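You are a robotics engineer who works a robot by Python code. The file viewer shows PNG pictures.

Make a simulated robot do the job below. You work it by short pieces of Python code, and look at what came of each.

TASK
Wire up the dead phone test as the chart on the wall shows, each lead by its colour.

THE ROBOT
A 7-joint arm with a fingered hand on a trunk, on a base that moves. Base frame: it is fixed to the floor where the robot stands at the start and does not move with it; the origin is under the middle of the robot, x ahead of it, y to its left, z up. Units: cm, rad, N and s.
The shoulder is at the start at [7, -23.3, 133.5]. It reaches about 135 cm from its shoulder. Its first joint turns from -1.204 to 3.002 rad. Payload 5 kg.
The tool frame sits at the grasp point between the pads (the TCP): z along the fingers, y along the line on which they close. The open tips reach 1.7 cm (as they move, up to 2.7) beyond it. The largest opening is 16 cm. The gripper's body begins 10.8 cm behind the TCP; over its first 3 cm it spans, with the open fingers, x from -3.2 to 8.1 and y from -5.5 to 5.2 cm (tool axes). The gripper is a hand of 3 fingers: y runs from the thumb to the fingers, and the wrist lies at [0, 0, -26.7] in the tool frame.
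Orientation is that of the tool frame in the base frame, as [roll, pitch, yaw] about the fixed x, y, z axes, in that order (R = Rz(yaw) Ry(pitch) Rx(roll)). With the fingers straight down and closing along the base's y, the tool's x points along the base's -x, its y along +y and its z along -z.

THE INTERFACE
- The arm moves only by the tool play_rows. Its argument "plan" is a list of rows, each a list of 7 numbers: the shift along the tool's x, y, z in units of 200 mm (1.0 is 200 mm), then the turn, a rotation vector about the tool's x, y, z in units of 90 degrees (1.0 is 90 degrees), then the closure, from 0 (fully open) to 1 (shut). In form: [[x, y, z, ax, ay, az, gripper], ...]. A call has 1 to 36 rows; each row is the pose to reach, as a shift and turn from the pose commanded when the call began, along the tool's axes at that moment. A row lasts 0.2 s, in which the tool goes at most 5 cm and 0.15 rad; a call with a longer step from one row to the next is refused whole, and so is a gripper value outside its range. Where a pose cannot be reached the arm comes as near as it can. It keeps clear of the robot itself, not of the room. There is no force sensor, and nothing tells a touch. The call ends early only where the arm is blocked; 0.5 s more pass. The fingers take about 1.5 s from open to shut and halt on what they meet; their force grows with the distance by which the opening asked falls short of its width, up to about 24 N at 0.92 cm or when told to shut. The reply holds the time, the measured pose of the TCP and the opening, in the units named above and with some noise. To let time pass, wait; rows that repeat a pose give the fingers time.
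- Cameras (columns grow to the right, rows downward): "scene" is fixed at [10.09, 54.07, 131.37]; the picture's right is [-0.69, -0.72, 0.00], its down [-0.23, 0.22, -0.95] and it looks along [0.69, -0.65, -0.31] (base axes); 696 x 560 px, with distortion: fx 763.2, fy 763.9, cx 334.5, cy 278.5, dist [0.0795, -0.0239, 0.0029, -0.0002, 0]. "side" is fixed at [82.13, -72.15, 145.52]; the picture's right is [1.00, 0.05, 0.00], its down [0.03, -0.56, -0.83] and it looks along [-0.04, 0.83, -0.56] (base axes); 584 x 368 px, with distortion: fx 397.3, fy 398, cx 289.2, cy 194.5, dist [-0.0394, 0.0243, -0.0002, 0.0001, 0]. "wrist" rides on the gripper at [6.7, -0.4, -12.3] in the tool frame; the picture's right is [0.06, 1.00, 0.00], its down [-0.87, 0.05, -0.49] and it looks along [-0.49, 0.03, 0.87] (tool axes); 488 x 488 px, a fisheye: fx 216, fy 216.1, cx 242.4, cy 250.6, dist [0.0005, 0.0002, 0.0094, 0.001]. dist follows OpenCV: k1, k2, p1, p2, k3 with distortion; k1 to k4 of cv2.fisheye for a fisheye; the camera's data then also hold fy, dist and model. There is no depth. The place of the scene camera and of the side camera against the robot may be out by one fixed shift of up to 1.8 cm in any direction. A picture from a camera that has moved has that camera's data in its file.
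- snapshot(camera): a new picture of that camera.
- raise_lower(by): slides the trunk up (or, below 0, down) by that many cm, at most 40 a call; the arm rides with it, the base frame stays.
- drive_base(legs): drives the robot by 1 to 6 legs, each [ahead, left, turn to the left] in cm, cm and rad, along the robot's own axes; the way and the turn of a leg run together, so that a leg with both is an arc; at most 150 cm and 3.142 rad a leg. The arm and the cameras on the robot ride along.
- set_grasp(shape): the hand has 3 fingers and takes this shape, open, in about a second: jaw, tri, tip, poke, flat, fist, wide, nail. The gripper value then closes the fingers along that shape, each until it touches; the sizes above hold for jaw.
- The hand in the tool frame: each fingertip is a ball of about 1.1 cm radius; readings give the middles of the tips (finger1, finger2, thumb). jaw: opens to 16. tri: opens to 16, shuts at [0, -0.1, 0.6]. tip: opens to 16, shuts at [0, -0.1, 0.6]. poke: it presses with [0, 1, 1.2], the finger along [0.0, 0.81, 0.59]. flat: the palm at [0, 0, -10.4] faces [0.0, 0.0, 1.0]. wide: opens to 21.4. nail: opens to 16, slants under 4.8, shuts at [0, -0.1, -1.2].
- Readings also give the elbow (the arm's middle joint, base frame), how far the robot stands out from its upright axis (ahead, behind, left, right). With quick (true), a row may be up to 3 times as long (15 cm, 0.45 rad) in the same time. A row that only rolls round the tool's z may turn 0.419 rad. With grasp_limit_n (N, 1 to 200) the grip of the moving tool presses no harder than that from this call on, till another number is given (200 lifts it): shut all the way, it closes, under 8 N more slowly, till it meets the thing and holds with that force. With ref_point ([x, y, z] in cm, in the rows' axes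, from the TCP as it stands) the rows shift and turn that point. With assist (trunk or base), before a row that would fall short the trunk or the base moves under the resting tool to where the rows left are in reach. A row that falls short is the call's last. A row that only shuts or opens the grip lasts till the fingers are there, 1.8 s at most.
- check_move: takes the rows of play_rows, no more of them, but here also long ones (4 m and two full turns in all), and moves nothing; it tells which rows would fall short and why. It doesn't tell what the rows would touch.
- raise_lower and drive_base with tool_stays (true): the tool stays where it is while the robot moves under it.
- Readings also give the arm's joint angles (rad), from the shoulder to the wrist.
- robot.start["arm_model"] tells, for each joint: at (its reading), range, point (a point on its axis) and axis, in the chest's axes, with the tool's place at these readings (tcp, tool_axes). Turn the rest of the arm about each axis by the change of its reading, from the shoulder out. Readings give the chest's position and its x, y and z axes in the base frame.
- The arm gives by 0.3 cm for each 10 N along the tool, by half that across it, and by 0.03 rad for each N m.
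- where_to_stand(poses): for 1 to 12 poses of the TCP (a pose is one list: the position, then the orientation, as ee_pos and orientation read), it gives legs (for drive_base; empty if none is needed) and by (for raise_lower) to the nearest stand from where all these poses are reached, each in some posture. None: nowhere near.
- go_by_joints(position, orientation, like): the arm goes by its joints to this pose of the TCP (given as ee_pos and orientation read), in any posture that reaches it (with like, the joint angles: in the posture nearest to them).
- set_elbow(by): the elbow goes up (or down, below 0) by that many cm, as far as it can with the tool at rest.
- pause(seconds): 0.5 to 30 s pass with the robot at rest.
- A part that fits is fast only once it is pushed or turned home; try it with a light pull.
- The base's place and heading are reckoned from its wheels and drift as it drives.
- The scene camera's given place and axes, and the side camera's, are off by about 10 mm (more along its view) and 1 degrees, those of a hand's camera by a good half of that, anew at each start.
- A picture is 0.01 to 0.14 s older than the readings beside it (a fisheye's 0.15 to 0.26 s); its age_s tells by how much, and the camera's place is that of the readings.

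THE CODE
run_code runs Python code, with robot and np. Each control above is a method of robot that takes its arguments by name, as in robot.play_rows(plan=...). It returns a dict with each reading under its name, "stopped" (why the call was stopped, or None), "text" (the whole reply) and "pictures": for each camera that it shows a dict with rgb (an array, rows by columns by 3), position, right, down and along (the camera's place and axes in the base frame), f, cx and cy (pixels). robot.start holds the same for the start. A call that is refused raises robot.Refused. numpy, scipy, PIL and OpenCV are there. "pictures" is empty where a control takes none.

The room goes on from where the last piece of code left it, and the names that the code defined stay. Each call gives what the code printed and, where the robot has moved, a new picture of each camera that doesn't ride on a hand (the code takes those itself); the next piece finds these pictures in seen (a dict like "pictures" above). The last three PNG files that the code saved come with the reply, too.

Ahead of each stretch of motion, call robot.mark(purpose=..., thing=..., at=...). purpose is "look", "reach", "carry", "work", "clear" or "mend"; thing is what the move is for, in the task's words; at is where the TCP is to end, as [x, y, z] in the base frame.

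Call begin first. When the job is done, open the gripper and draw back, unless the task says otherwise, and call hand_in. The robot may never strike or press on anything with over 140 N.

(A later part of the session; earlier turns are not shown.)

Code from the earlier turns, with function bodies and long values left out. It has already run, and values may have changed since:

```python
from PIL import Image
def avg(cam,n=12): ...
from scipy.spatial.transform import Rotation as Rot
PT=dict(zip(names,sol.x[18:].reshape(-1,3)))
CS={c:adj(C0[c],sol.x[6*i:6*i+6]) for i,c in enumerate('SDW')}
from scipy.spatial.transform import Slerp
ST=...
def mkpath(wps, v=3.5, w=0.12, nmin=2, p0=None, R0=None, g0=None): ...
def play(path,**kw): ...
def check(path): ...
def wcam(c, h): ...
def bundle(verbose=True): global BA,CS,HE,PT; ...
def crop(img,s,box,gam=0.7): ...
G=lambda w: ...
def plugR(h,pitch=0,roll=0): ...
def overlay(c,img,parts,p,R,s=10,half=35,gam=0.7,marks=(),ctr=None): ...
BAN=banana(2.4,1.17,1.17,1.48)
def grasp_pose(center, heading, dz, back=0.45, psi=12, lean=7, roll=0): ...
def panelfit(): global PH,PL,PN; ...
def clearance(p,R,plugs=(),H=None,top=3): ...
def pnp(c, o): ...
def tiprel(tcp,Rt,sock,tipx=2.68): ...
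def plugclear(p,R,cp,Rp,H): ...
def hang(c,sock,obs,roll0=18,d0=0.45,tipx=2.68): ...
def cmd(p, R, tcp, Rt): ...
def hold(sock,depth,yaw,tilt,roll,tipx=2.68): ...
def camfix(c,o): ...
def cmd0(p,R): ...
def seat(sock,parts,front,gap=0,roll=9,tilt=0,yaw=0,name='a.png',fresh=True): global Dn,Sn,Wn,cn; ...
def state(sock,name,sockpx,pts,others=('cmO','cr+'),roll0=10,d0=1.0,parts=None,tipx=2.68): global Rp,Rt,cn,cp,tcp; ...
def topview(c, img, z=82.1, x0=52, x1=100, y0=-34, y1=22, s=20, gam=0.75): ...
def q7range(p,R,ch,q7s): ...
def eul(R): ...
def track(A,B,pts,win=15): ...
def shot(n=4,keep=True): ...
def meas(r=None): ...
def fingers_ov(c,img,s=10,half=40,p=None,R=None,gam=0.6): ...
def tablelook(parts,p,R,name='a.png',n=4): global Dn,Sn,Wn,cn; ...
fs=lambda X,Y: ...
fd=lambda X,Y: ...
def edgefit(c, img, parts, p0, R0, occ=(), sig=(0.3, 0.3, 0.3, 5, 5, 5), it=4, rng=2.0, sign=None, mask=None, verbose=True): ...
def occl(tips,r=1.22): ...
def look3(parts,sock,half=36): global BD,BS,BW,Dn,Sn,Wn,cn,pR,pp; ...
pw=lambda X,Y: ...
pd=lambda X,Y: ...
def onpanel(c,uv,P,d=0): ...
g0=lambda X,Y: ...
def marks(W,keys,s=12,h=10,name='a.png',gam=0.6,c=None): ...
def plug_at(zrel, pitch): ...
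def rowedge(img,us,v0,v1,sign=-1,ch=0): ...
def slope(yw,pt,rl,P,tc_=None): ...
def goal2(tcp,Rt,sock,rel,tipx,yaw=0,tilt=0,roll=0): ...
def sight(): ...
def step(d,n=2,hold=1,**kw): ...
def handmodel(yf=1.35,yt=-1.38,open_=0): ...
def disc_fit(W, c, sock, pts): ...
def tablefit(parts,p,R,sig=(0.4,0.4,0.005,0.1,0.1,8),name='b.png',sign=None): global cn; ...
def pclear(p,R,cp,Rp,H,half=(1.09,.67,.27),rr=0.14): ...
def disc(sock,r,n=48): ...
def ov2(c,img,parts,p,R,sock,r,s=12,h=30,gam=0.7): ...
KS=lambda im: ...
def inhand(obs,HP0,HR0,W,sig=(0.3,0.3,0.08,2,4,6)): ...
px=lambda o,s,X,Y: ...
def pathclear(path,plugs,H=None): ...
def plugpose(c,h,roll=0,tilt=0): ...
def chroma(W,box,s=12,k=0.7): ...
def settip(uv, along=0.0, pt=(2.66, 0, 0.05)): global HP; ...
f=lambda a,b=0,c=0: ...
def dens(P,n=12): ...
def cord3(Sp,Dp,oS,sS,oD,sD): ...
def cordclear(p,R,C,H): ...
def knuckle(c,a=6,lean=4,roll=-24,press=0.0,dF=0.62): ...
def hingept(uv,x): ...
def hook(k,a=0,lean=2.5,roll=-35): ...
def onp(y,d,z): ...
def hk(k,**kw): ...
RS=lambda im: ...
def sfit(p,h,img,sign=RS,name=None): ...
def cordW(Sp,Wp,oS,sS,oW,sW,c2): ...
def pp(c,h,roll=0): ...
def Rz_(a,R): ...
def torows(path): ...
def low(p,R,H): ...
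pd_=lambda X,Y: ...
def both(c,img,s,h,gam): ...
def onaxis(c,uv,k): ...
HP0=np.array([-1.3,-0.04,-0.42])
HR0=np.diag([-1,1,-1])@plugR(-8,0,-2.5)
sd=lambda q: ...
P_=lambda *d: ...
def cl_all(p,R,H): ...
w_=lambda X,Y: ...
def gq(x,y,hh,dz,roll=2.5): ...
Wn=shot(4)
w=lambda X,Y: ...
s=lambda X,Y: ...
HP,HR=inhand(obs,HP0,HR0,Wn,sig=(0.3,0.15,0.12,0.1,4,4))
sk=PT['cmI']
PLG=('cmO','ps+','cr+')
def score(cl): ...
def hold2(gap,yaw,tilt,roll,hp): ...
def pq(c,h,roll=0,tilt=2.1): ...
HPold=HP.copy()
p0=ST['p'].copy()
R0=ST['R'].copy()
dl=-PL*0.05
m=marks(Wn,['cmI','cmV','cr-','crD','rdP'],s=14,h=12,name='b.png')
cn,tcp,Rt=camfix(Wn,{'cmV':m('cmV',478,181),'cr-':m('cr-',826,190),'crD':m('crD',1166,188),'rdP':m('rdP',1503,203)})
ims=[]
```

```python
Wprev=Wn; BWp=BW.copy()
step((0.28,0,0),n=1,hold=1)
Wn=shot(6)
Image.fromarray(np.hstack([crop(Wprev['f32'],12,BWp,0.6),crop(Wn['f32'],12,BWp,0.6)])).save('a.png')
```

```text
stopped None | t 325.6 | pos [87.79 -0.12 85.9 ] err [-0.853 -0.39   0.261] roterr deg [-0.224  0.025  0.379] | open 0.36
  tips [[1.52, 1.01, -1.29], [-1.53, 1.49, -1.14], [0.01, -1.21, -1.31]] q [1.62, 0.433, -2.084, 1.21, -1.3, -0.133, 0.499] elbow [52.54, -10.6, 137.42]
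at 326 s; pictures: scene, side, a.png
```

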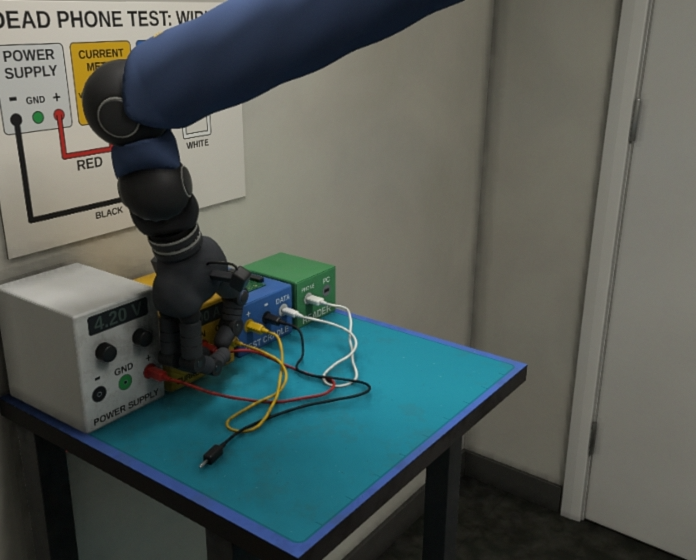

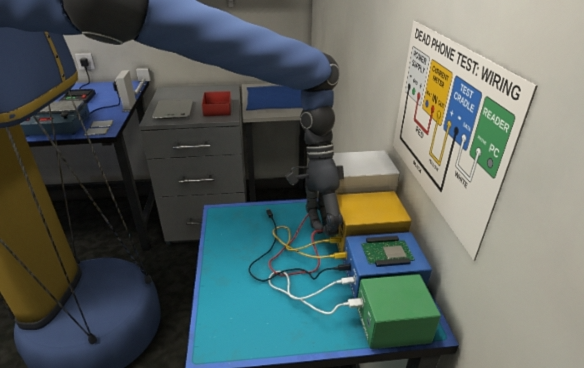

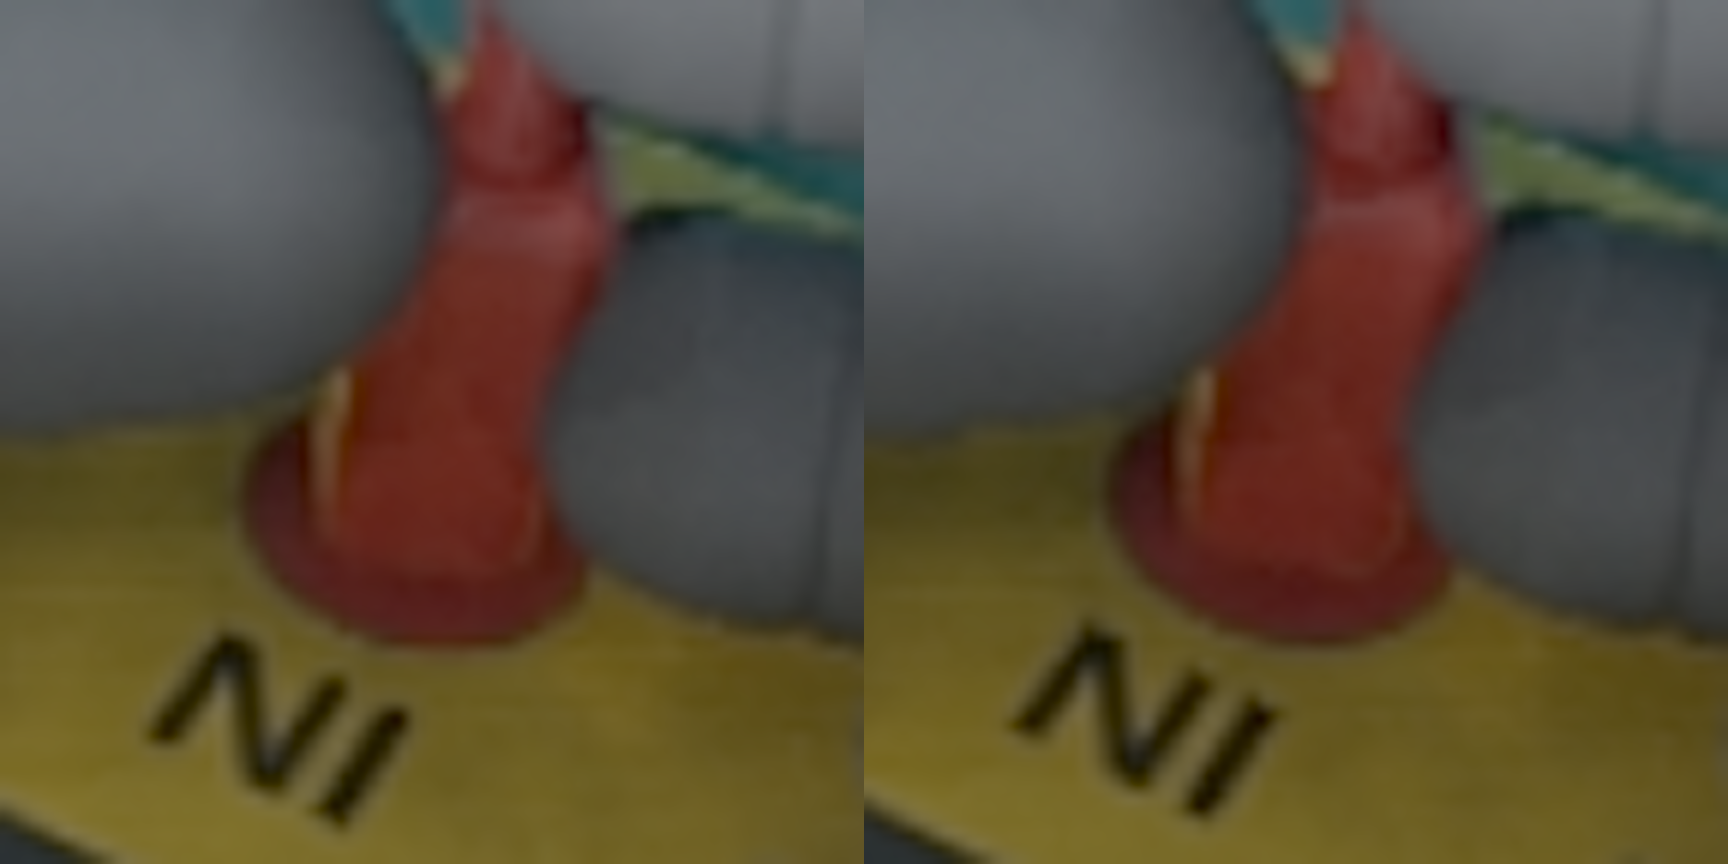

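```python
robot.mark(purpose='work',thing='light pull on the red plug in meter IN',at=[float(x) for x in ST['p']-PN*1.1])
p0=ST['p'].copy(); R0=ST['R'].copy(); Wprev=Wn
play([(p0-PN*0.4,R0,1.0),(p0-PN*0.7,R0,G(0.1)),(p0-PN*0.95,R0,G(0.1)),(p0-PN*1.1,R0,G(0.1)),(p0-PN*1.1,R0,G(0.1))],grasp_limit_n=7)
Wn=shot(6)
Image.fromarray(np.hstack([crop(Wprev['f32'],12,BWp,0.6),crop(Wn['f32'],12,BWp,0.6)])).save('a.png')
```

```text
stopped None | t 327.0 | pos [87.62  0.07 85.96] err [ 0.064 -0.034  0.321] roterr deg [-0.046 -0.159 -0.021] | open 0.38
  tips [[1.43, 1.14, -1.31], [-1.54, 1.53, -1.1], [-0.01, -1.27, -1.24]] q [1.623, 0.443, -2.079, 1.23, -1.304, -0.14, 0.517] elbow [52.53, -10.85, 137.34]
at 327 s; pictures: scene, side, a.png
```

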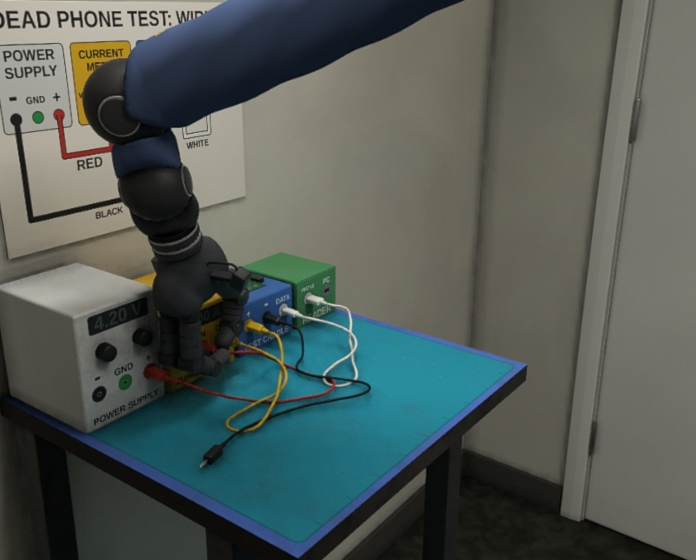

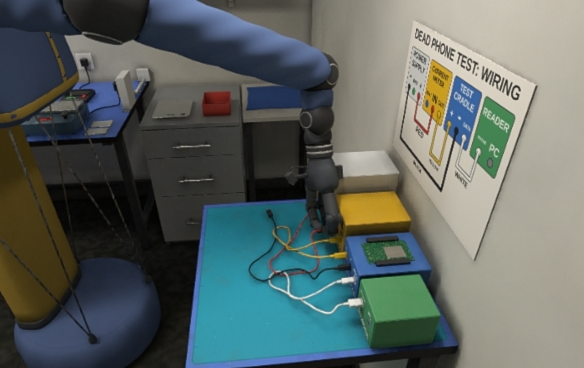

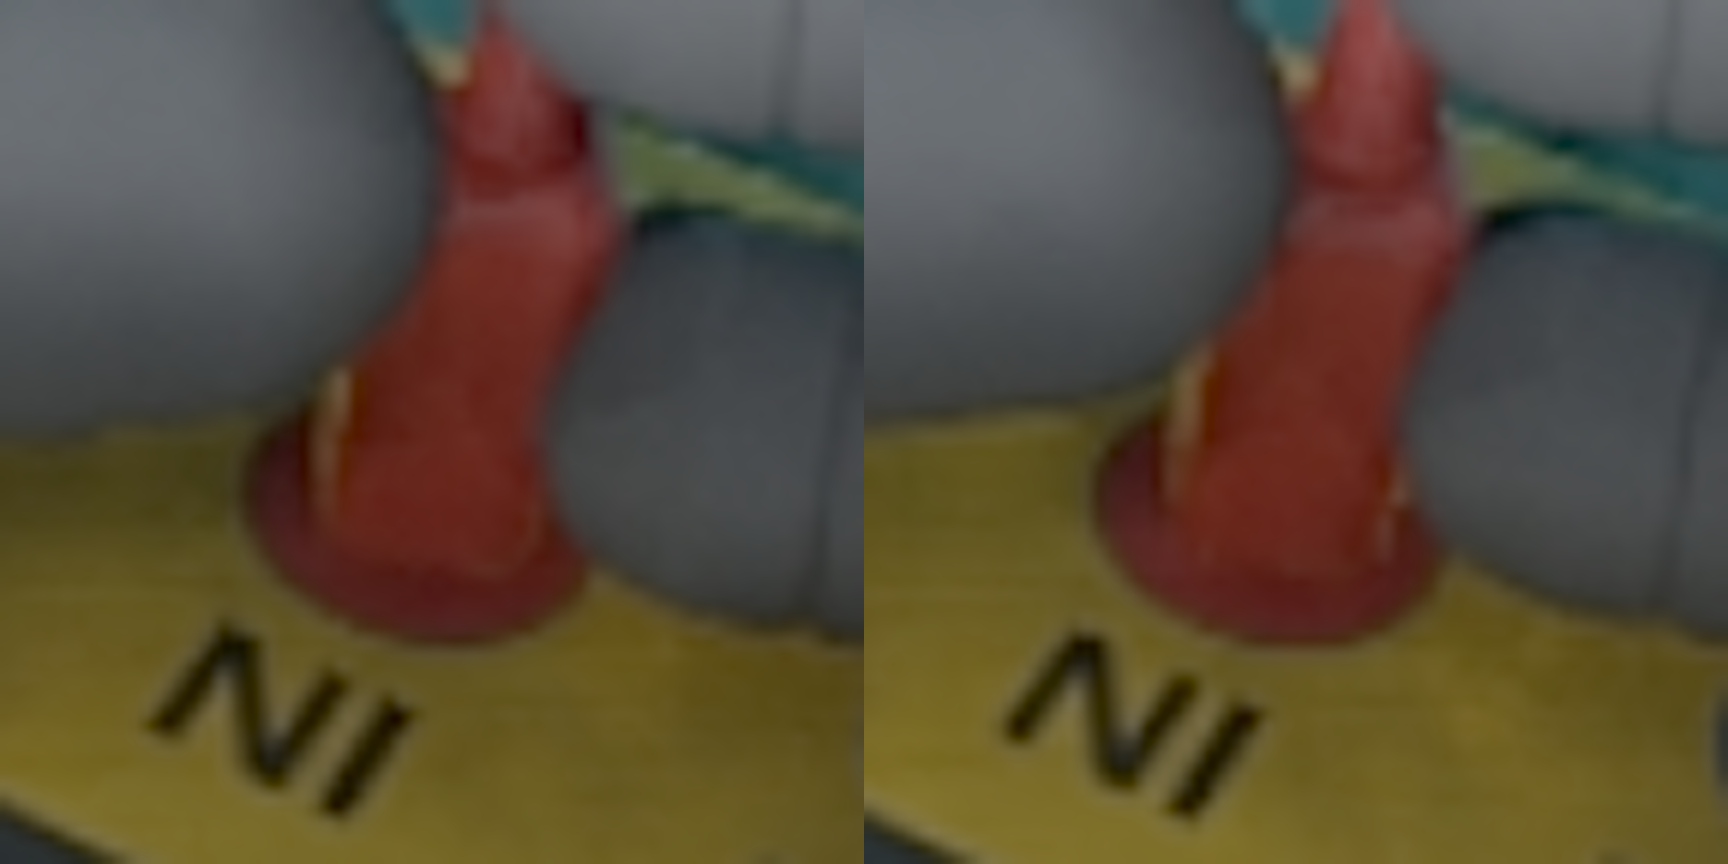

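```python
Sn=avg('scene',8); Dn=avg('side',6); cn=wcam(Wn,HE)
k2,hk=sfit(np.array([73.3,11.6,82.48]),118,Sn['f32'],sign=KS)
Image.fromarray(np.hstack([topview(CS['S'],Sn['f32'],s=18,x0=58,x1=98,y0=-26,y1=24),topview(cn,Wn['f32'],s=18,x0=58,x1=98,y0=-26,y1=24)])).save('a.png')
Image.fromarray(np.hstack([overlay(CS['S'],Sn['f32'],BAN,k2,plugR(hk),14,30,0.6),overlay(CS['D'],Dn['f32'],BAN,k2,plugR(hk),28,15,0.6)])).save('b.png')
print({k:v.round(2) for k,v in PT.items()})
```

```text
plug [73.31 11.62 82.48] heading 111.9 from panel 15.34
{'tNL': array([54.76, 15.31, 81.91]), 'tNR': array([ 62.15, -33.87,  81.93]), 'psTFL': array([87.75, 19.16, 96.75]), 'psTFR': array([89.5 ,  7.66, 96.69]), 'psTBR': array([105.14,  10.11,  96.8 ]), 'psTBL': array([103.33,  21.62,  96.8 ]), 'psBFL': array([87.91, 19.18, 81.96]), 'cmTFL': array([89.76,  6.63, 92.31]), 'cmTFR': array([91.39, -4.74, 92.22]), 'cmTBR': array([105.96,  -2.55,  92.28]), 'rdTFL': array([ 93.42, -18.34,  89.75]), 'rdTFR': array([ 94.96, -28.12,  89.72]), 'rdTBR': array([106.56, -26.28,  89.74]), 'rdTBL': array([105.07, -16.55,  89.74]), 'rdBFR': array([ 94.97, -28.07,  81.98]), 'crTFL': array([91.66, -5.89, 89.71]), 'crTFR': array([ 93.26, -17.22,  89.78]), 'ps-': array([88.  , 17.07, 86.38]), 'psG': array([88.54, 13.39, 86.38]), 'ps+': array([89.06,  9.73, 86.41]), 'cmV': array([89.86,  4.61, 86.37]), 'cmI': array([90.47,  0.92, 86.34]), 'cr+': array([91.77, -7.88, 86.33]), 'cr-': array([ 92.34, -11.54,  86.34]), 'rdP': array([ 93.86, -21.18,  86.3 ]), 'rdC': array([ 94.49, -25.66,  86.33]), 'k1': array([78.51, 13.47, 82.49]), 'k2': array([73.36, 13.08, 82.48]), 'r1': array([85.89, -3.31, 82.55]), 'r2': array([81.1 , -2.88, 82.5 ]), 'y1': array([ 70.12, -14.3 ,  82.57]), 'y2': array([ 66.19, -12.77,  82.51]), 'wA':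 array([ 65.7 , -23.02,  82.47]), 'wC': array([ 68.47, -26.89,  82.41]), 'cmO': array([90.97, -2.73, 86.35]), 'crD': array([ 92.95, -15.24,  86.31]), 'k1t': array([78.18, 16.11, 82.52]), 'k2t': array([73.62, 15.73, 82.56]), 'r1t': array([85.9 , -0.67, 82.53]), 'r2t': array([81.21, -0.21, 82.49]), 'y1t': array([ 69.26, -16.84,  82.43]), 'knL': array([86.94, 15.79, 91.51]), 'knR': array([87.75, 10.65, 91.49])}
at 327 s; pictures: a.png, b.png
```

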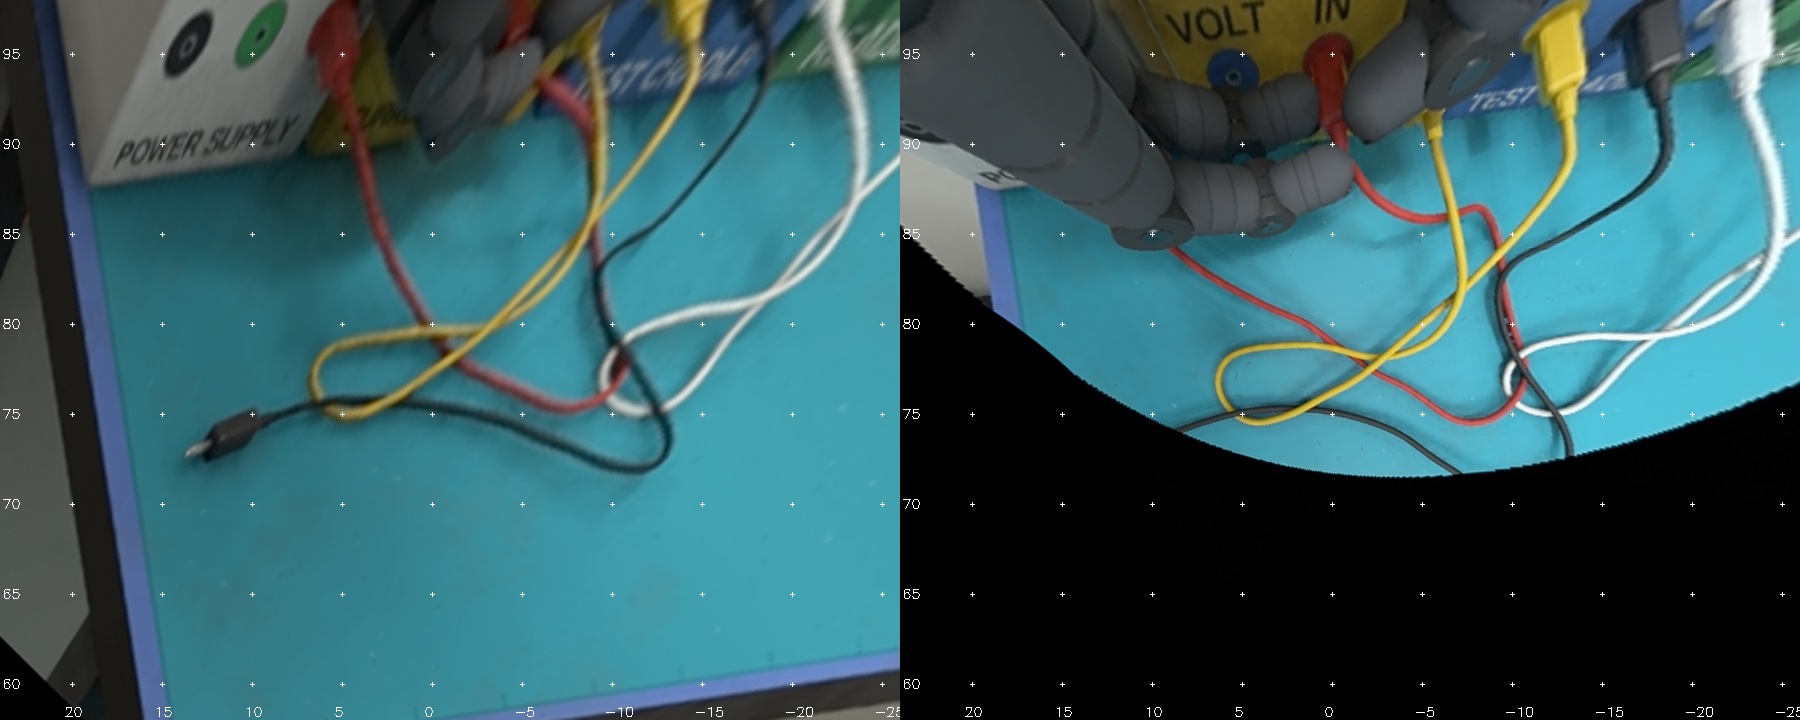

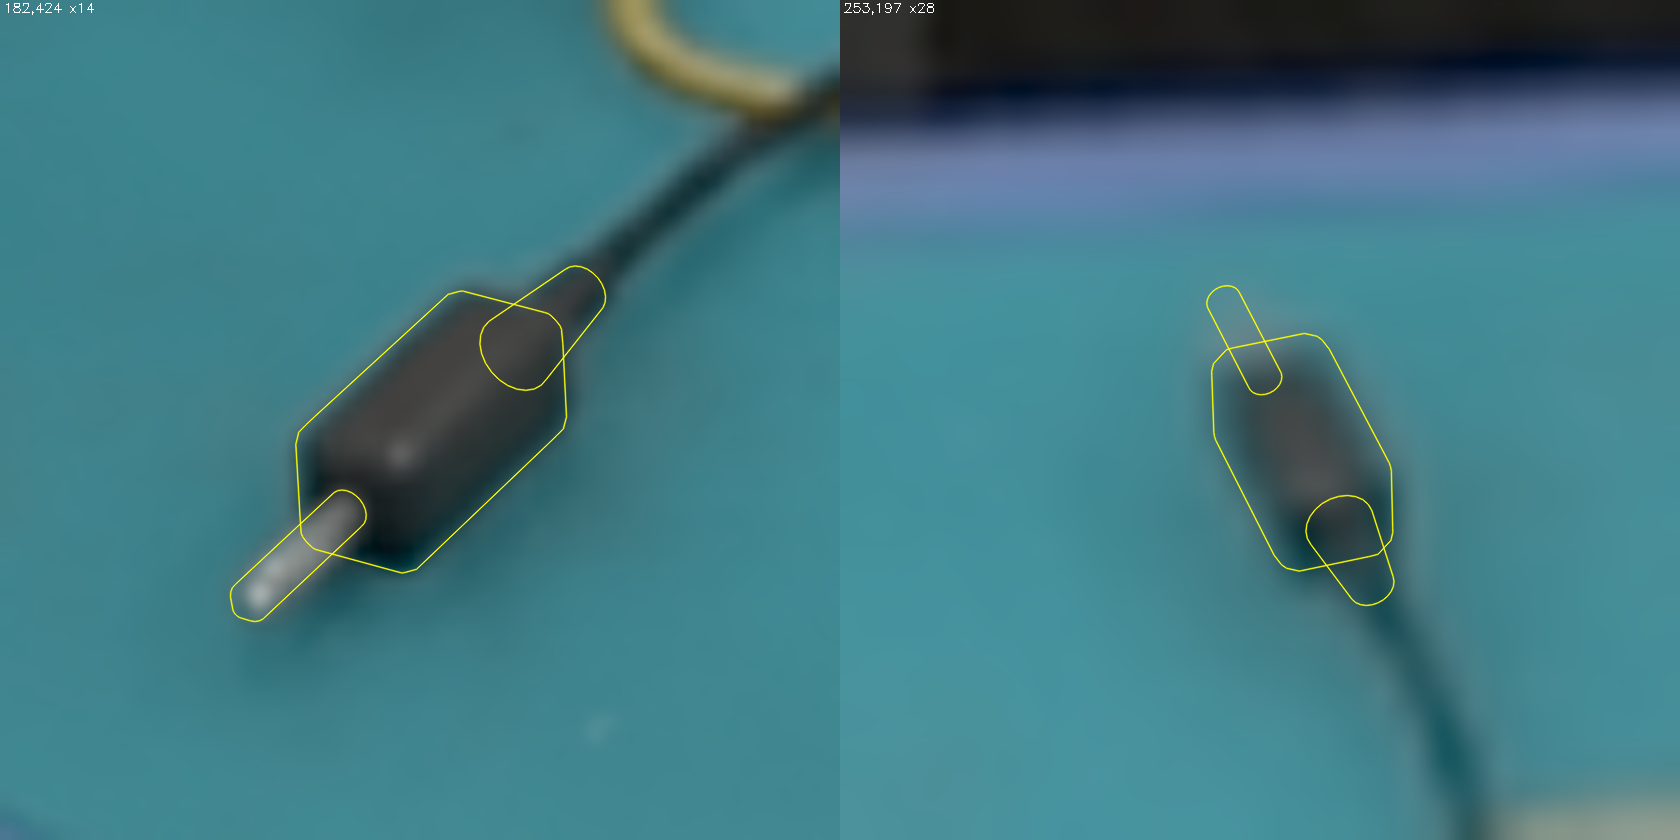

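```python
HPr1,HRr1=HPold.copy(),HR.copy()
HP=np.array([-1.32,-0.07,-0.54]); sk=PT['ps-']
H=handmodel(open_=0.05); res=[]
for roll in range(-75,46,5):
    best=None
    for yaw in(-3,0,3):
        for tilt in(0,3,6):
            cl=clearance(*hold(sk,1.48,yaw,tilt,roll),plugs=('ps+',),H=H,top=6); s=min(c[0]-(0.2 if c[2].startswith('kn') else 0) for c in cl if not(c[1]=='Fdist' and c[2]=='ps'))
            if best is None or s>best[0]: best=(round(s,2),yaw,tilt,cl[:4])
    print(roll,best)
print(HP0,HR0)
```

```text
-75 (-0.7, -3, 3, [(-0.7, 'Fmid', 'table'), (-0.44, 'Bmid', 'table'), (-0.34, 'Tmid', 'knL'), (-0.21, 'Tdist', 'knL')])
-70 (-0.34, -3, 6, [(-0.34, 'Fmid', 'table'), (-0.27, 'Bmid', 'table'), (-0.22, 'Fmid', 'ps'), (-0.18, 'Fdist', 'ps')])
-65 (-0.28, -3, 6, [(-0.2, 'Fmid', 'ps'), (-0.17, 'Fdist', 'ps'), (-0.08, 'Tmid', 'knL'), (0.01, 'Tdist', 'knL')])
-60 (-0.28, -3, 6, [(-0.16, 'Fdist', 'ps'), (-0.08, 'Tmid', 'knL'), (0.01, 'Fmid', 'ps'), (0.02, 'Tdist', 'knL')])
-55 (-0.28, -3, 6, [(-0.15, 'Fdist', 'ps'), (-0.08, 'Tmid', 'knL'), (0.06, 'Tdist', 'knL'), (0.23, 'Fmid', 'ps')])
-50 (-0.26, -3, 6, [(-0.14, 'Fdist', 'ps'), (-0.06, 'Tmid', 'knL'), (0.17, 'Tdist', 'knL'), (0.43, 'Fmid', 'ps')])
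-45 (-0.24, -3, 6, [(-0.13, 'Fdist', 'ps'), (-0.04, 'Tmid', 'knL'), (0.27, 'Tprox', 'knL'), (0.34, 'Tdist', 'knL')])
-40 (-0.22, -3, 6, [(-0.11, 'Fdist', 'ps'), (-0.02, 'Tmid', 'knL'), (0.28, 'Tprox', 'knL'), (0.58, 'Tdist', 'knL')])
-35 (-0.11, -3, 6, [(-0.1, 'Fdist', 'ps'), (0.09, 'Tmid', 'knL'), (0.35, 'Tprox', 'knL'), (0.5, 'palm', 'ps')])
-30 (0.12, -3, 6, [(-0.09, 'Fdist', 'ps'), (0.31, 'palm', 'ps'), (0.32, 'Tmid', 'knL'), (0.54, 'Tprox', 'knL')])
-25 (0.41, -3, 6, [(-0.07, 'Fdist', 'ps'), (0.41, 'palm', 'ps'), (0.62, 'Tprox', 'knR'), (0.65, 'Tmid', 'knL')])
-20 (-0.25, -3, 3, [(-0.22, 'palm', 'ps'), (-0.06, 'Fdist', 'ps'), (-0.05, 'Tprox', 'knR'), (0.08, 'Tmid', 'knR')])
-15 (-0.66, -3, 6, [(-0.46, 'Tprox', 'knR'), (-0.04, 'Fdist', 'ps'), (-0.02, 'Tmid', 'knR'), (0.24, 'palm', 'ps')])
-10 (-0.69, -3, 6, [(-0.49, 'Tprox', 'knR'), (-0.09, 'Tmid', 'knR'), (-0.03, 'Fdist', 'ps'), (0.34, 'palm', 'ps')])
-5 (-0.52, -3, 6, [(-0.32, 'Tprox', 'knR'), (-0.12, 'Tmid', 'knR'), (-0.01, 'Fdist', 'ps'), (0.36, 'palm', 'ps')])
0 (-0.56, -3, 6, [(-0.36, 'Tprox', 'knR'), (-0.16, 'Tmid', 'knR'), (0.01, 'Fdist', 'ps'), (0.16, 'palm', 'ps')])
5 (-0.6, -3, 6, [(-0.4, 'Tprox', 'knR'), (-0.18, 'Tmid', 'knR'), (-0.06, 'palm', 'ps'), (0.02, 'Fdist', 'ps')])
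10 (-0.6, -3, 6, [(-0.4, 'Tprox', 'knR'), (-0.26, 'palm', 'ps'), (0.04, 'Fdist', 'ps'), (0.09, 'Tmid', 'knR')])
15 (-0.39, -3, 6, [(-0.35, 'palm', 'ps'), (-0.26, 'Tmid', 'plug ps+'), (-0.19, 'Tprox', 'knR'), (0.06, 'Fdist', 'ps')])
20 (-0.68, -3, 6, [(-0.68, 'Tmid', 'plug ps+'), (-0.37, 'palm', 'ps'), (-0.29, 'Tmid', 'relief ps+'), (-0.09, 'Tprox', 'knR')])
25 (-1.19, -3, 3, [(-1.19, 'Tmid', 'plug ps+'), (-0.88, 'palm', 'ps'), (-0.79, 'Tmid', 'relief ps+'), (-0.55, 'Tprox', 'plug ps+')])
30 (-1.42, -3, 0, [(-1.42, 'Tmid', 'plug ps+'), (-1.31, 'palm', 'ps'), (-1.16, 'Tprox', 'plug ps+'), (-1.1, 'Tmid', 'relief ps+')])
35 (-1.52, -3, 6, [(-1.52, 'Tmid', 'plug ps+'), (-1.24, 'Tprox', 'plug ps+'), (-1.22, 'Tmid', 'relief ps+'), (-0.92, 'Tprox', 'relief ps+')])
40 (-1.07, 0, 6, [(-1.07, 'Tprox', 'plug ps+'), (-1.02, 'Tmid', 'plug ps+'), (-0.93, 'palm', 'cm'), (-0.92, 'palm', 'ps')])
45 (-0.95, -3, 6, [(-0.95, 'Tprox', 'plug ps+'), (-0.88, 'palm', 'ps'), (-0.64, 'palm', 'cm'), (-0.54, 'Tprox', 'relief ps+')])
[-1.3  -0.04 -0.42] [[-0.99  -0.139 -0.006]
 [-0.139  0.989  0.043]
 [-0.     0.044 -0.999]]
at 327 s; pictures: none, as the robot has not moved
```

```python
res=[]
for roll in range(-34,-19,2):
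    for yaw in(-2,0,2):
        for tilt in(1,2.5,4):
            cl=clearance(*hold(sk,0.8,yaw,tilt,roll),plugs=('ps+',),H=H,top=4); res.append((round(score(cl),2),roll,yaw,tilt,cl))
for r_ in sorted(res,reverse=True)[:6]: print(r_)
print([r_ for r_ in res if r_[2]==0 and r_[3]==2.5 and r_[1] in(-28,-26,-24)])
res=[]
for roll in range(-34,-19,2):
    for yaw in(-2,0,2,4):
        for tilt in(4,6,8):
            cl=clearance(*hold2(0,yaw,tilt,roll,np.array([-1.68,-0.13,-0.53])),plugs=('ps+',),H=H,top=4); res.append((round(score(cl),2),roll,yaw,tilt,cl))
for r_ in sorted(res,reverse=True)[:8]: print(r_)
# grasp of k2
Hop=handmodel(open_=0.6)
pg,Rg=grasp_pose(k2,hk,-0.2,0.45,10,0,2.5)
YL=np.array([[78.6,-2,82.3],[78.8,2,82.2],[78.5,5,82.1],[77,6.4,82.1],[75.3,5.7,82.2],[74.5,4,82.3],[75.3,1.7,82.6],[77.3,-1.5,82.8]])
print('yellow loop',cordclear(pg,Rg,YL,Hop))
KC=np.array([[74.1,9.6,82.4],[74.8,8,82.4],[75.3,6,82.5],[75.5,3,82.2]]); print('own cord',cordclear(pg,Rg,KC,Hop))
```

```text
(0.55, -26, -2, 4, [(0.59, 'palm', 'ps'), (0.64, 'Fdist', 'ps'), (0.75, 'Tprox', 'knR'), (0.81, 'Tprox', 'knL')])
(0.53, -28, 2, 4, [(0.62, 'palm', 'ps'), (0.73, 'Tprox', 'knL'), (0.74, 'Fdist', 'ps'), (0.74, 'Tmid', 'knL')])
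(0.51, -26, 0, 4, [(0.62, 'palm', 'ps'), (0.69, 'Fdist', 'ps'), (0.71, 'Tprox', 'knR'), (0.83, 'Tprox', 'knL')])
(0.5, -28, 0, 4, [(0.57, 'palm', 'ps'), (0.69, 'Fdist', 'ps'), (0.7, 'Tprox', 'knL'), (0.76, 'Tmid', 'knL')])
(0.48, -28, -2, 4, [(0.53, 'palm', 'ps'), (0.63, 'Fdist', 'ps'), (0.68, 'Tprox', 'knL'), (0.8, 'Tmid', 'knL')])
(0.47, -26, 2, 4, [(0.66, 'palm', 'ps'), (0.67, 'Tprox', 'knR'), (0.71, 'Tmid', 'knR'), (0.75, 'Fdist', 'ps')])
[(0.4, -28, 0, 2.5, [(0.4, 'palm', 'ps'), (0.66, 'Tmid', 'knL'), (0.69, 'Fdist', 'ps'), (0.71, 'Tprox', 'knL')]), (0.46, -26, 0, 2.5, [(0.46, 'palm', 'ps'), (0.7, 'Fdist', 'ps'), (0.72, 'Tprox', 'knR'), (0.78, 'Tmid', 'knR')]), (0.25, -24, 0, 2.5, [(0.41, 'palm', 'ps'), (0.45, 'Tprox', 'knR'), (0.61, 'Tmid', 'knR'), (0.7, 'Fdist', 'ps')])]
(0.49, -26, 4, 8, [(0.49, 'Fdist', 'ps'), (0.69, 'Tmid', 'knR'), (0.8, 'Tmid', 'knL'), (0.8, 'Tprox', 'knR')])
(0.48, -28, 4, 8, [(0.48, 'Fdist', 'ps'), (0.68, 'Tmid', 'knL'), (0.75, 'Tprox', 'knL'), (0.84, 'Tprox', 'ps')])
(0.44, -26, 2, 8, [(0.44, 'Fdist', 'ps'), (0.79, 'Tprox', 'knR'), (0.81, 'Tmid', 'knR'), (0.85, 'Tmid', 'knL')])
(0.44, -26, 2, 6, [(0.44, 'Fdist', 'ps'), (0.7, 'Tmid', 'knR'), (0.72, 'Tmid', 'knL'), (0.74, 'Tprox', 'ps')])
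(0.43, -28, 2, 8, [(0.43, 'Fdist', 'ps'), (0.73, 'Tmid', 'knL'), (0.76, 'Tprox', 'knL'), (0.97, 'Tmid', 'knR')])
(0.42, -30, 2, 8, [(0.42, 'Fdist', 'ps'), (0.63, 'Tmid', 'knL'), (0.66, 'Tprox', 'knL'), (1.03, 'Tprox', 'ps')])
(0.4, -28, 2, 6, [(0.43, 'Fdist', 'ps'), (0.6, 'Tmid', 'knL'), (0.74, 'Tprox', 'knL'), (0.76, 'Tprox', 'ps')])
(0.39, -26, 2, 4, [(0.44, 'Fdist', 'ps'), (0.49, 'Tprox', 'ps'), (0.56, 'palm', 'ps'), (0.59, 'Tmid', 'knR')])
yellow loop [(2.19, 'Bdist'), (2.92, 'Bmid')]
own cord [(0.3, 'Bdist'), (1.17, 'Tdist')]
at 327 s; pictures: none, as the robot has not moved
```

```python
p0=ST['p'].copy(); R0=ST['R'].copy(); off=np.array([-0.08,-0.05,0.2])
ph,Rh=grasp_pose(k2,hk,2.6,0.45,12,0,2.5); ph=ph-off*[1,1,0]
sl=Slerp([0,1],Rot.from_matrix([R0,Rh]))
w1=p0-R0[:,2]*1.2-PN*0.5; w2=p0-R0[:,2]*3.5-PN*2.4
wps=[(w1,R0,G(1.3)),(w2,R0,G(1.6)),(np.array([79.5,5.0,90.5]),sl(0.4).as_matrix(),G(1.6)),(np.array([74.6,10.0,88.5]),sl(0.9).as_matrix(),G(1.6)),(ph,Rh,G(1.6))]
path=[(p0+PN*0.1,R0,G(0.8)),(p0+PN*0.05,R0,G(1.2))]+mkpath(wps,v=2.2,w=0.125,g0=G(1.2))
print(len(path)); pathclear([(p+off,R,g) for p,R,g in path],('cmO','ps+','cr+','cr-'),H=handmodel(open_=0.5)); check(path)
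```

```text
23
0 [87.6  0.1 85.8] [(0.26, 'Tdist', 'plug cmO')]
1 [87.5  0.1 85.8] [(0.27, 'Tdist', 'plug cmO')]
2 [87.2  0.2 86.4] [(0.78, 'Fprox', 'knR')]
3 [86.1  0.6 87.9] [(1.59, 'Fprox', 'knR')]
4 [84.7  0.9 89.1] [(2.64, 'Fmid', 'relief ps+')]
5 [83.7  1.4 89.5] [(2.68, 'Fmid', 'relief ps+')]
6 [82.8  1.9 89.9] [(3.37, 'Fmid', 'relief ps+')]
7 [82.   2.6 90.2] [(4.31, 'Fmid', 'relief ps+')]
8 [81.3  3.2 90.4] [(4.84, 'Tmid', 'cm')]
9 [80.6  3.9 90.6] [(5.02, 'Tmid', 'cm')]
10 [79.9  4.5 90.7] [(5.21, 'Tmid', 'cm')]
11 [79.2  5.1 90.7] [(4.97, 'Tprox', 'ps')]
12 [78.6  5.7 90.7] [(4.38, 'Tprox', 'ps')]
13 [77.9  6.4 90.6] [(4.2, 'Tprox', 'ps')]
14 [77.3  7.1 90.4] [(4.47, 'Tprox', 'ps')]
15 [76.6  7.7 90.2] [(4.83, 'Tprox', 'ps')]
16 [76.1  8.4 90. ] [(5.01, 'Tprox', 'knR')]
17 [75.5  8.9 89.6] [(5.2, 'Tprox', 'knR')]
18 [75.   9.5 89.2] [(5.15, 'Tprox', 'knR')]
19 [74.6  9.9 88.8] [(5.36, 'Tprox', 'knR')]
20 [74.2 10.2 87.6] [(5.44, 'Tprox', 'knL')]
21 [73.9 10.5 85.5] [(5.48, 'Tprox', 'knL')]
22 [73.8 10.6 84.7] [(5.62, 'Tprox', 'knL')]
every row is in reach
fingertips at the last pose, as now bent (base frame): [[74.1, 8.4, 86.0], [72.1, 10.7, 85.8], [75.2, 11.0, 85.9]]
at 327 s; pictures: scene, side
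```

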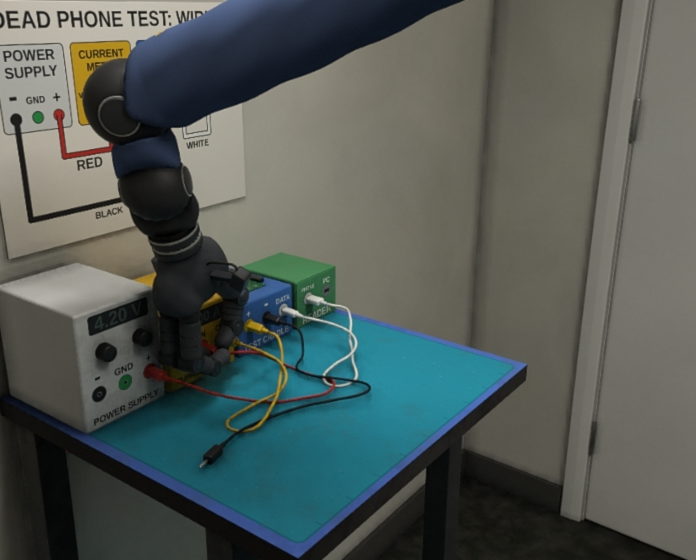

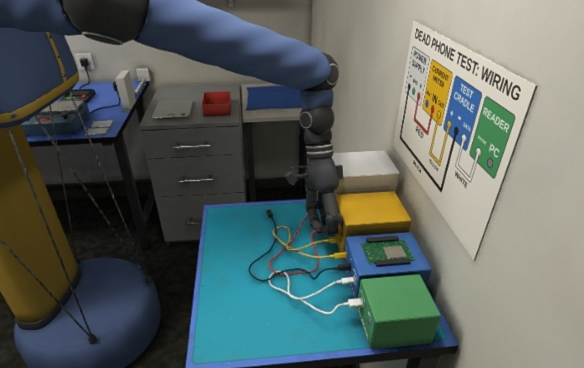

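```python
robot.mark(purpose='clear',thing='red lead plug in meter IN',at=[float(x) for x in w2])
play([(p0+PN*0.1,R0,G(0.8)),(p0+PN*0.05,R0,G(1.2))]+mkpath(wps[:2],v=1.5,g0=G(1.2)),grasp_limit_n=16)
Wn=shot(6); Sn=avg('scene',6); Dn=avg('side',10); cn=wcam(Wn,HE)
m=marks(Wn,['cmV','cr-','crD','rdP','cmI'],s=14,h=12,name='b.png')
seat(PT['cmI'],BAN,1.2,0,roll=-23,fresh=False)
```

```text
stopped None | t 329.1 | pos [84.93  0.9  89.04] err [ 0.146 -0.072  0.15 ] roterr deg [-0.122 -0.302 -0.022] | open 1.47
  tips [[1.5, 1.85, -1.07], [-1.53, 1.73, -1.13], [0.03, -1.99, -1.3]] q [1.693, 0.469, -2.105, 1.361, -1.33, -0.124, 0.6] elbow [51.48, -12.57, 140.42]
at 329 s; pictures: scene, side, b.png, a.png
```

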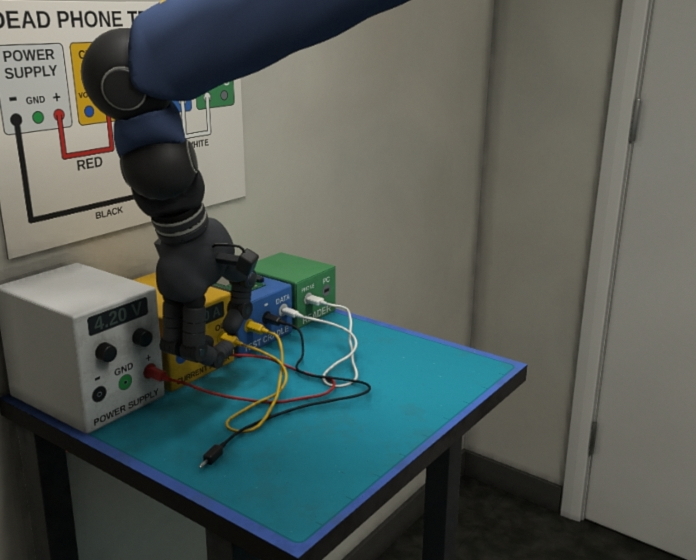

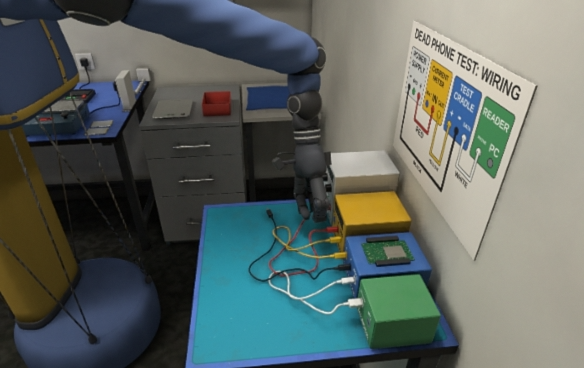

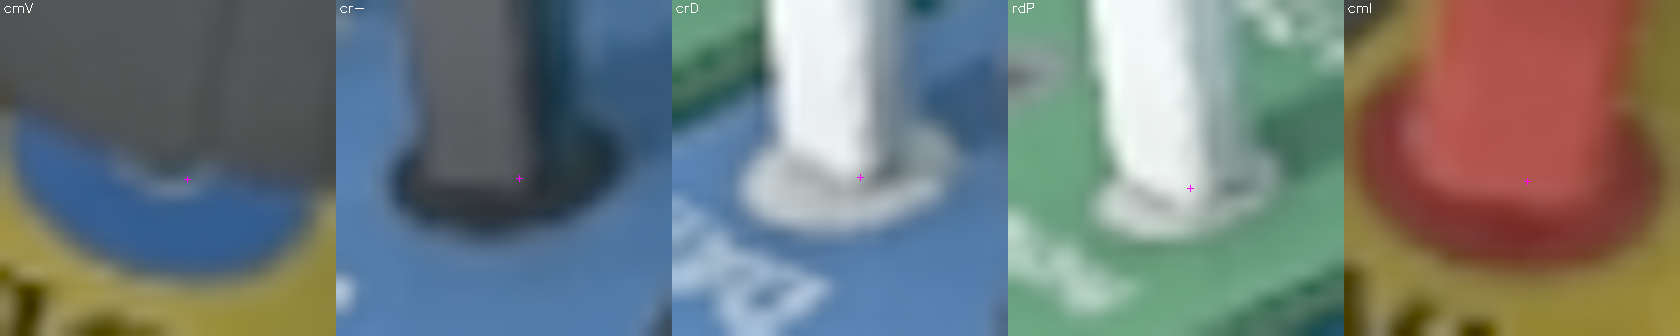

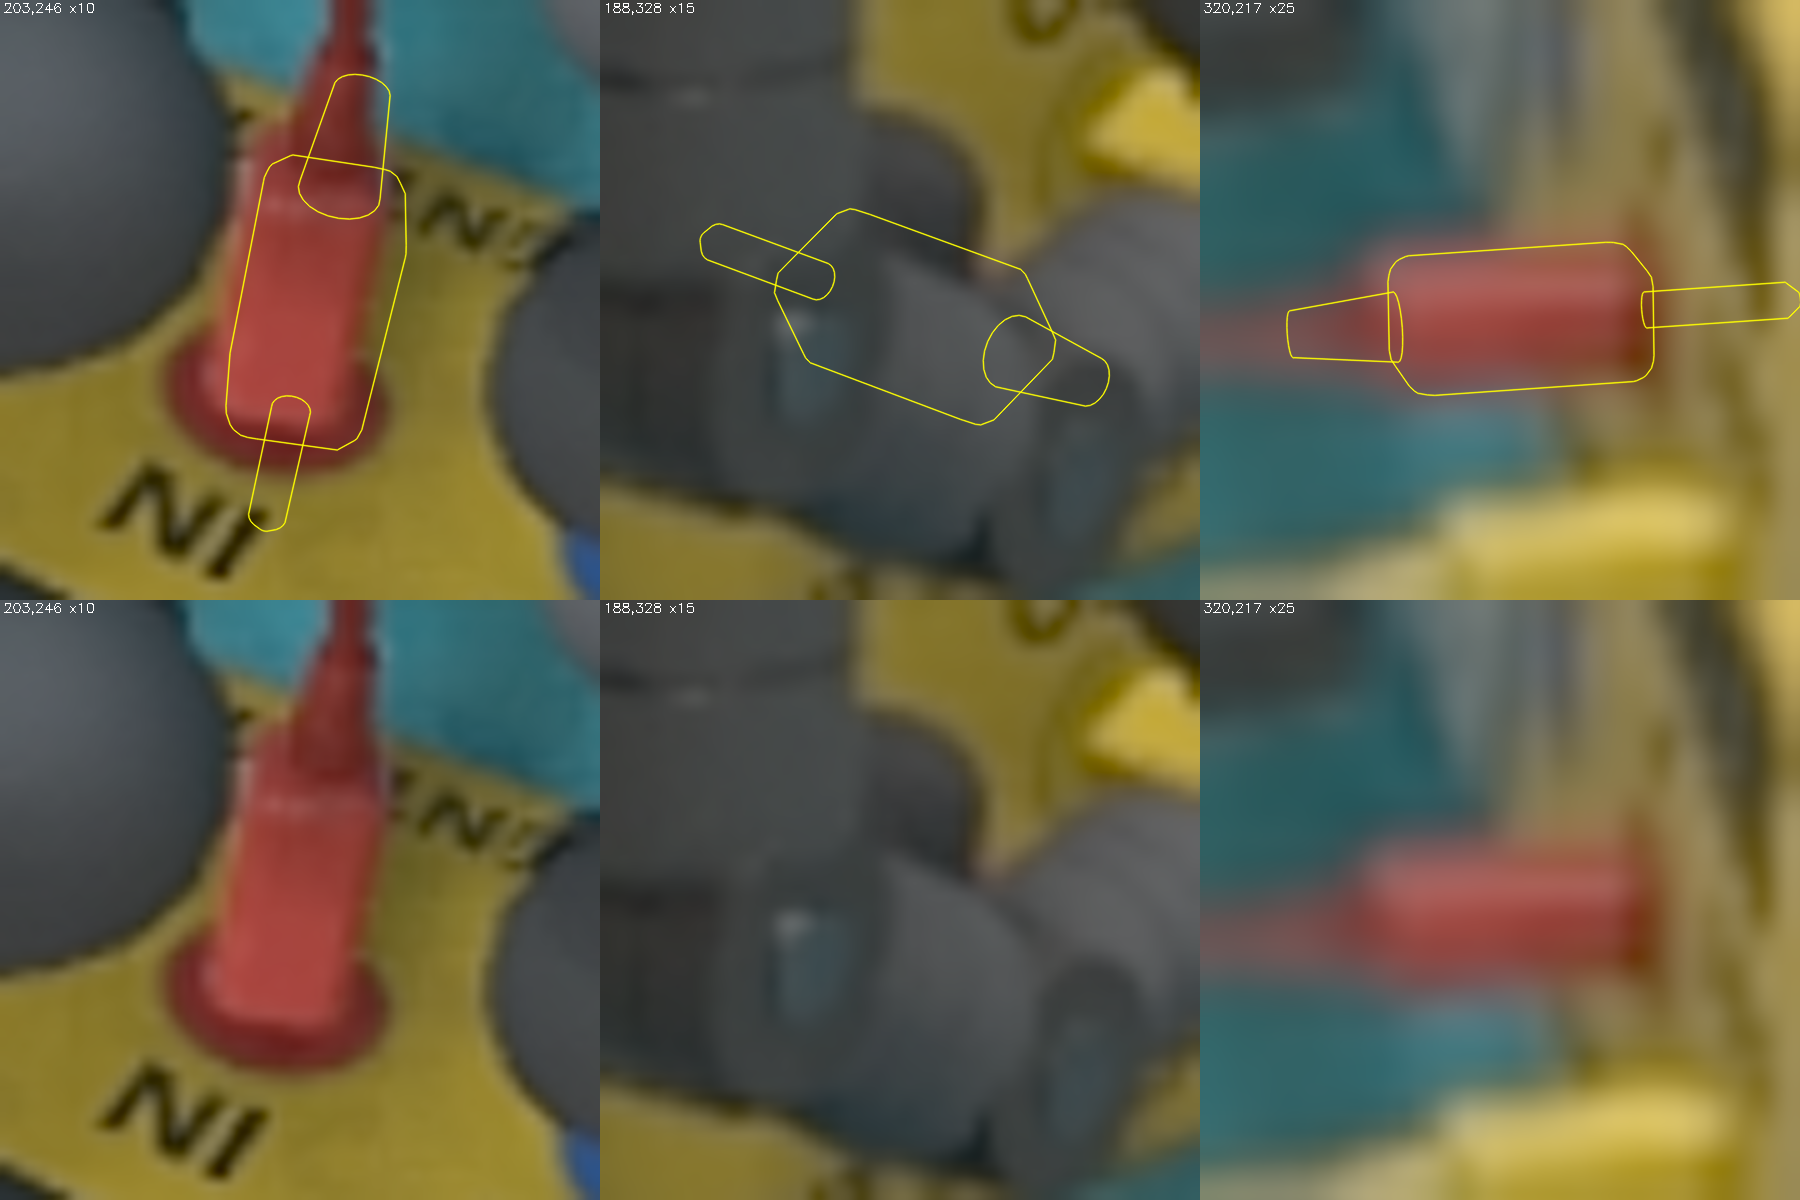

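```python
Dn=avg('side',24)
ims=[]
for k,rl in(('cmI',-23),('cmO',0),('cr+',0),('cr-',0)):
    ims.append(overlay(CS['D'],Dn['f32'],BAN,PT[k]-PN*1.2,plugR(PH,0,rl),20,12,gam=0.7))
cq,_,_=camfix(Wn,{'cmI':m('cmI',1510,163),'cr-':m('cr-',505,172),'crD':m('crD',850,172),'rdP':m('rdP',1187,190)})
im2=[]
for k,rl in(('cmI',-23),('cmO',0),('cr+',0),('cr-',0)):
    im2.append(overlay(cq,Wn['f32'],BAN,PT[k]-PN*1.2,plugR(PH,0,rl),8,30,gam=0.7))
Image.fromarray(np.vstack([np.hstack(ims),np.hstack(im2)])).save('a.png')
```

```text
shift [-0.001  0.137  0.028] res [ 0.   1.1  0.9 -0.2  0.3  0.  -0.9 -1.1]
at 329 s; pictures: a.png
```

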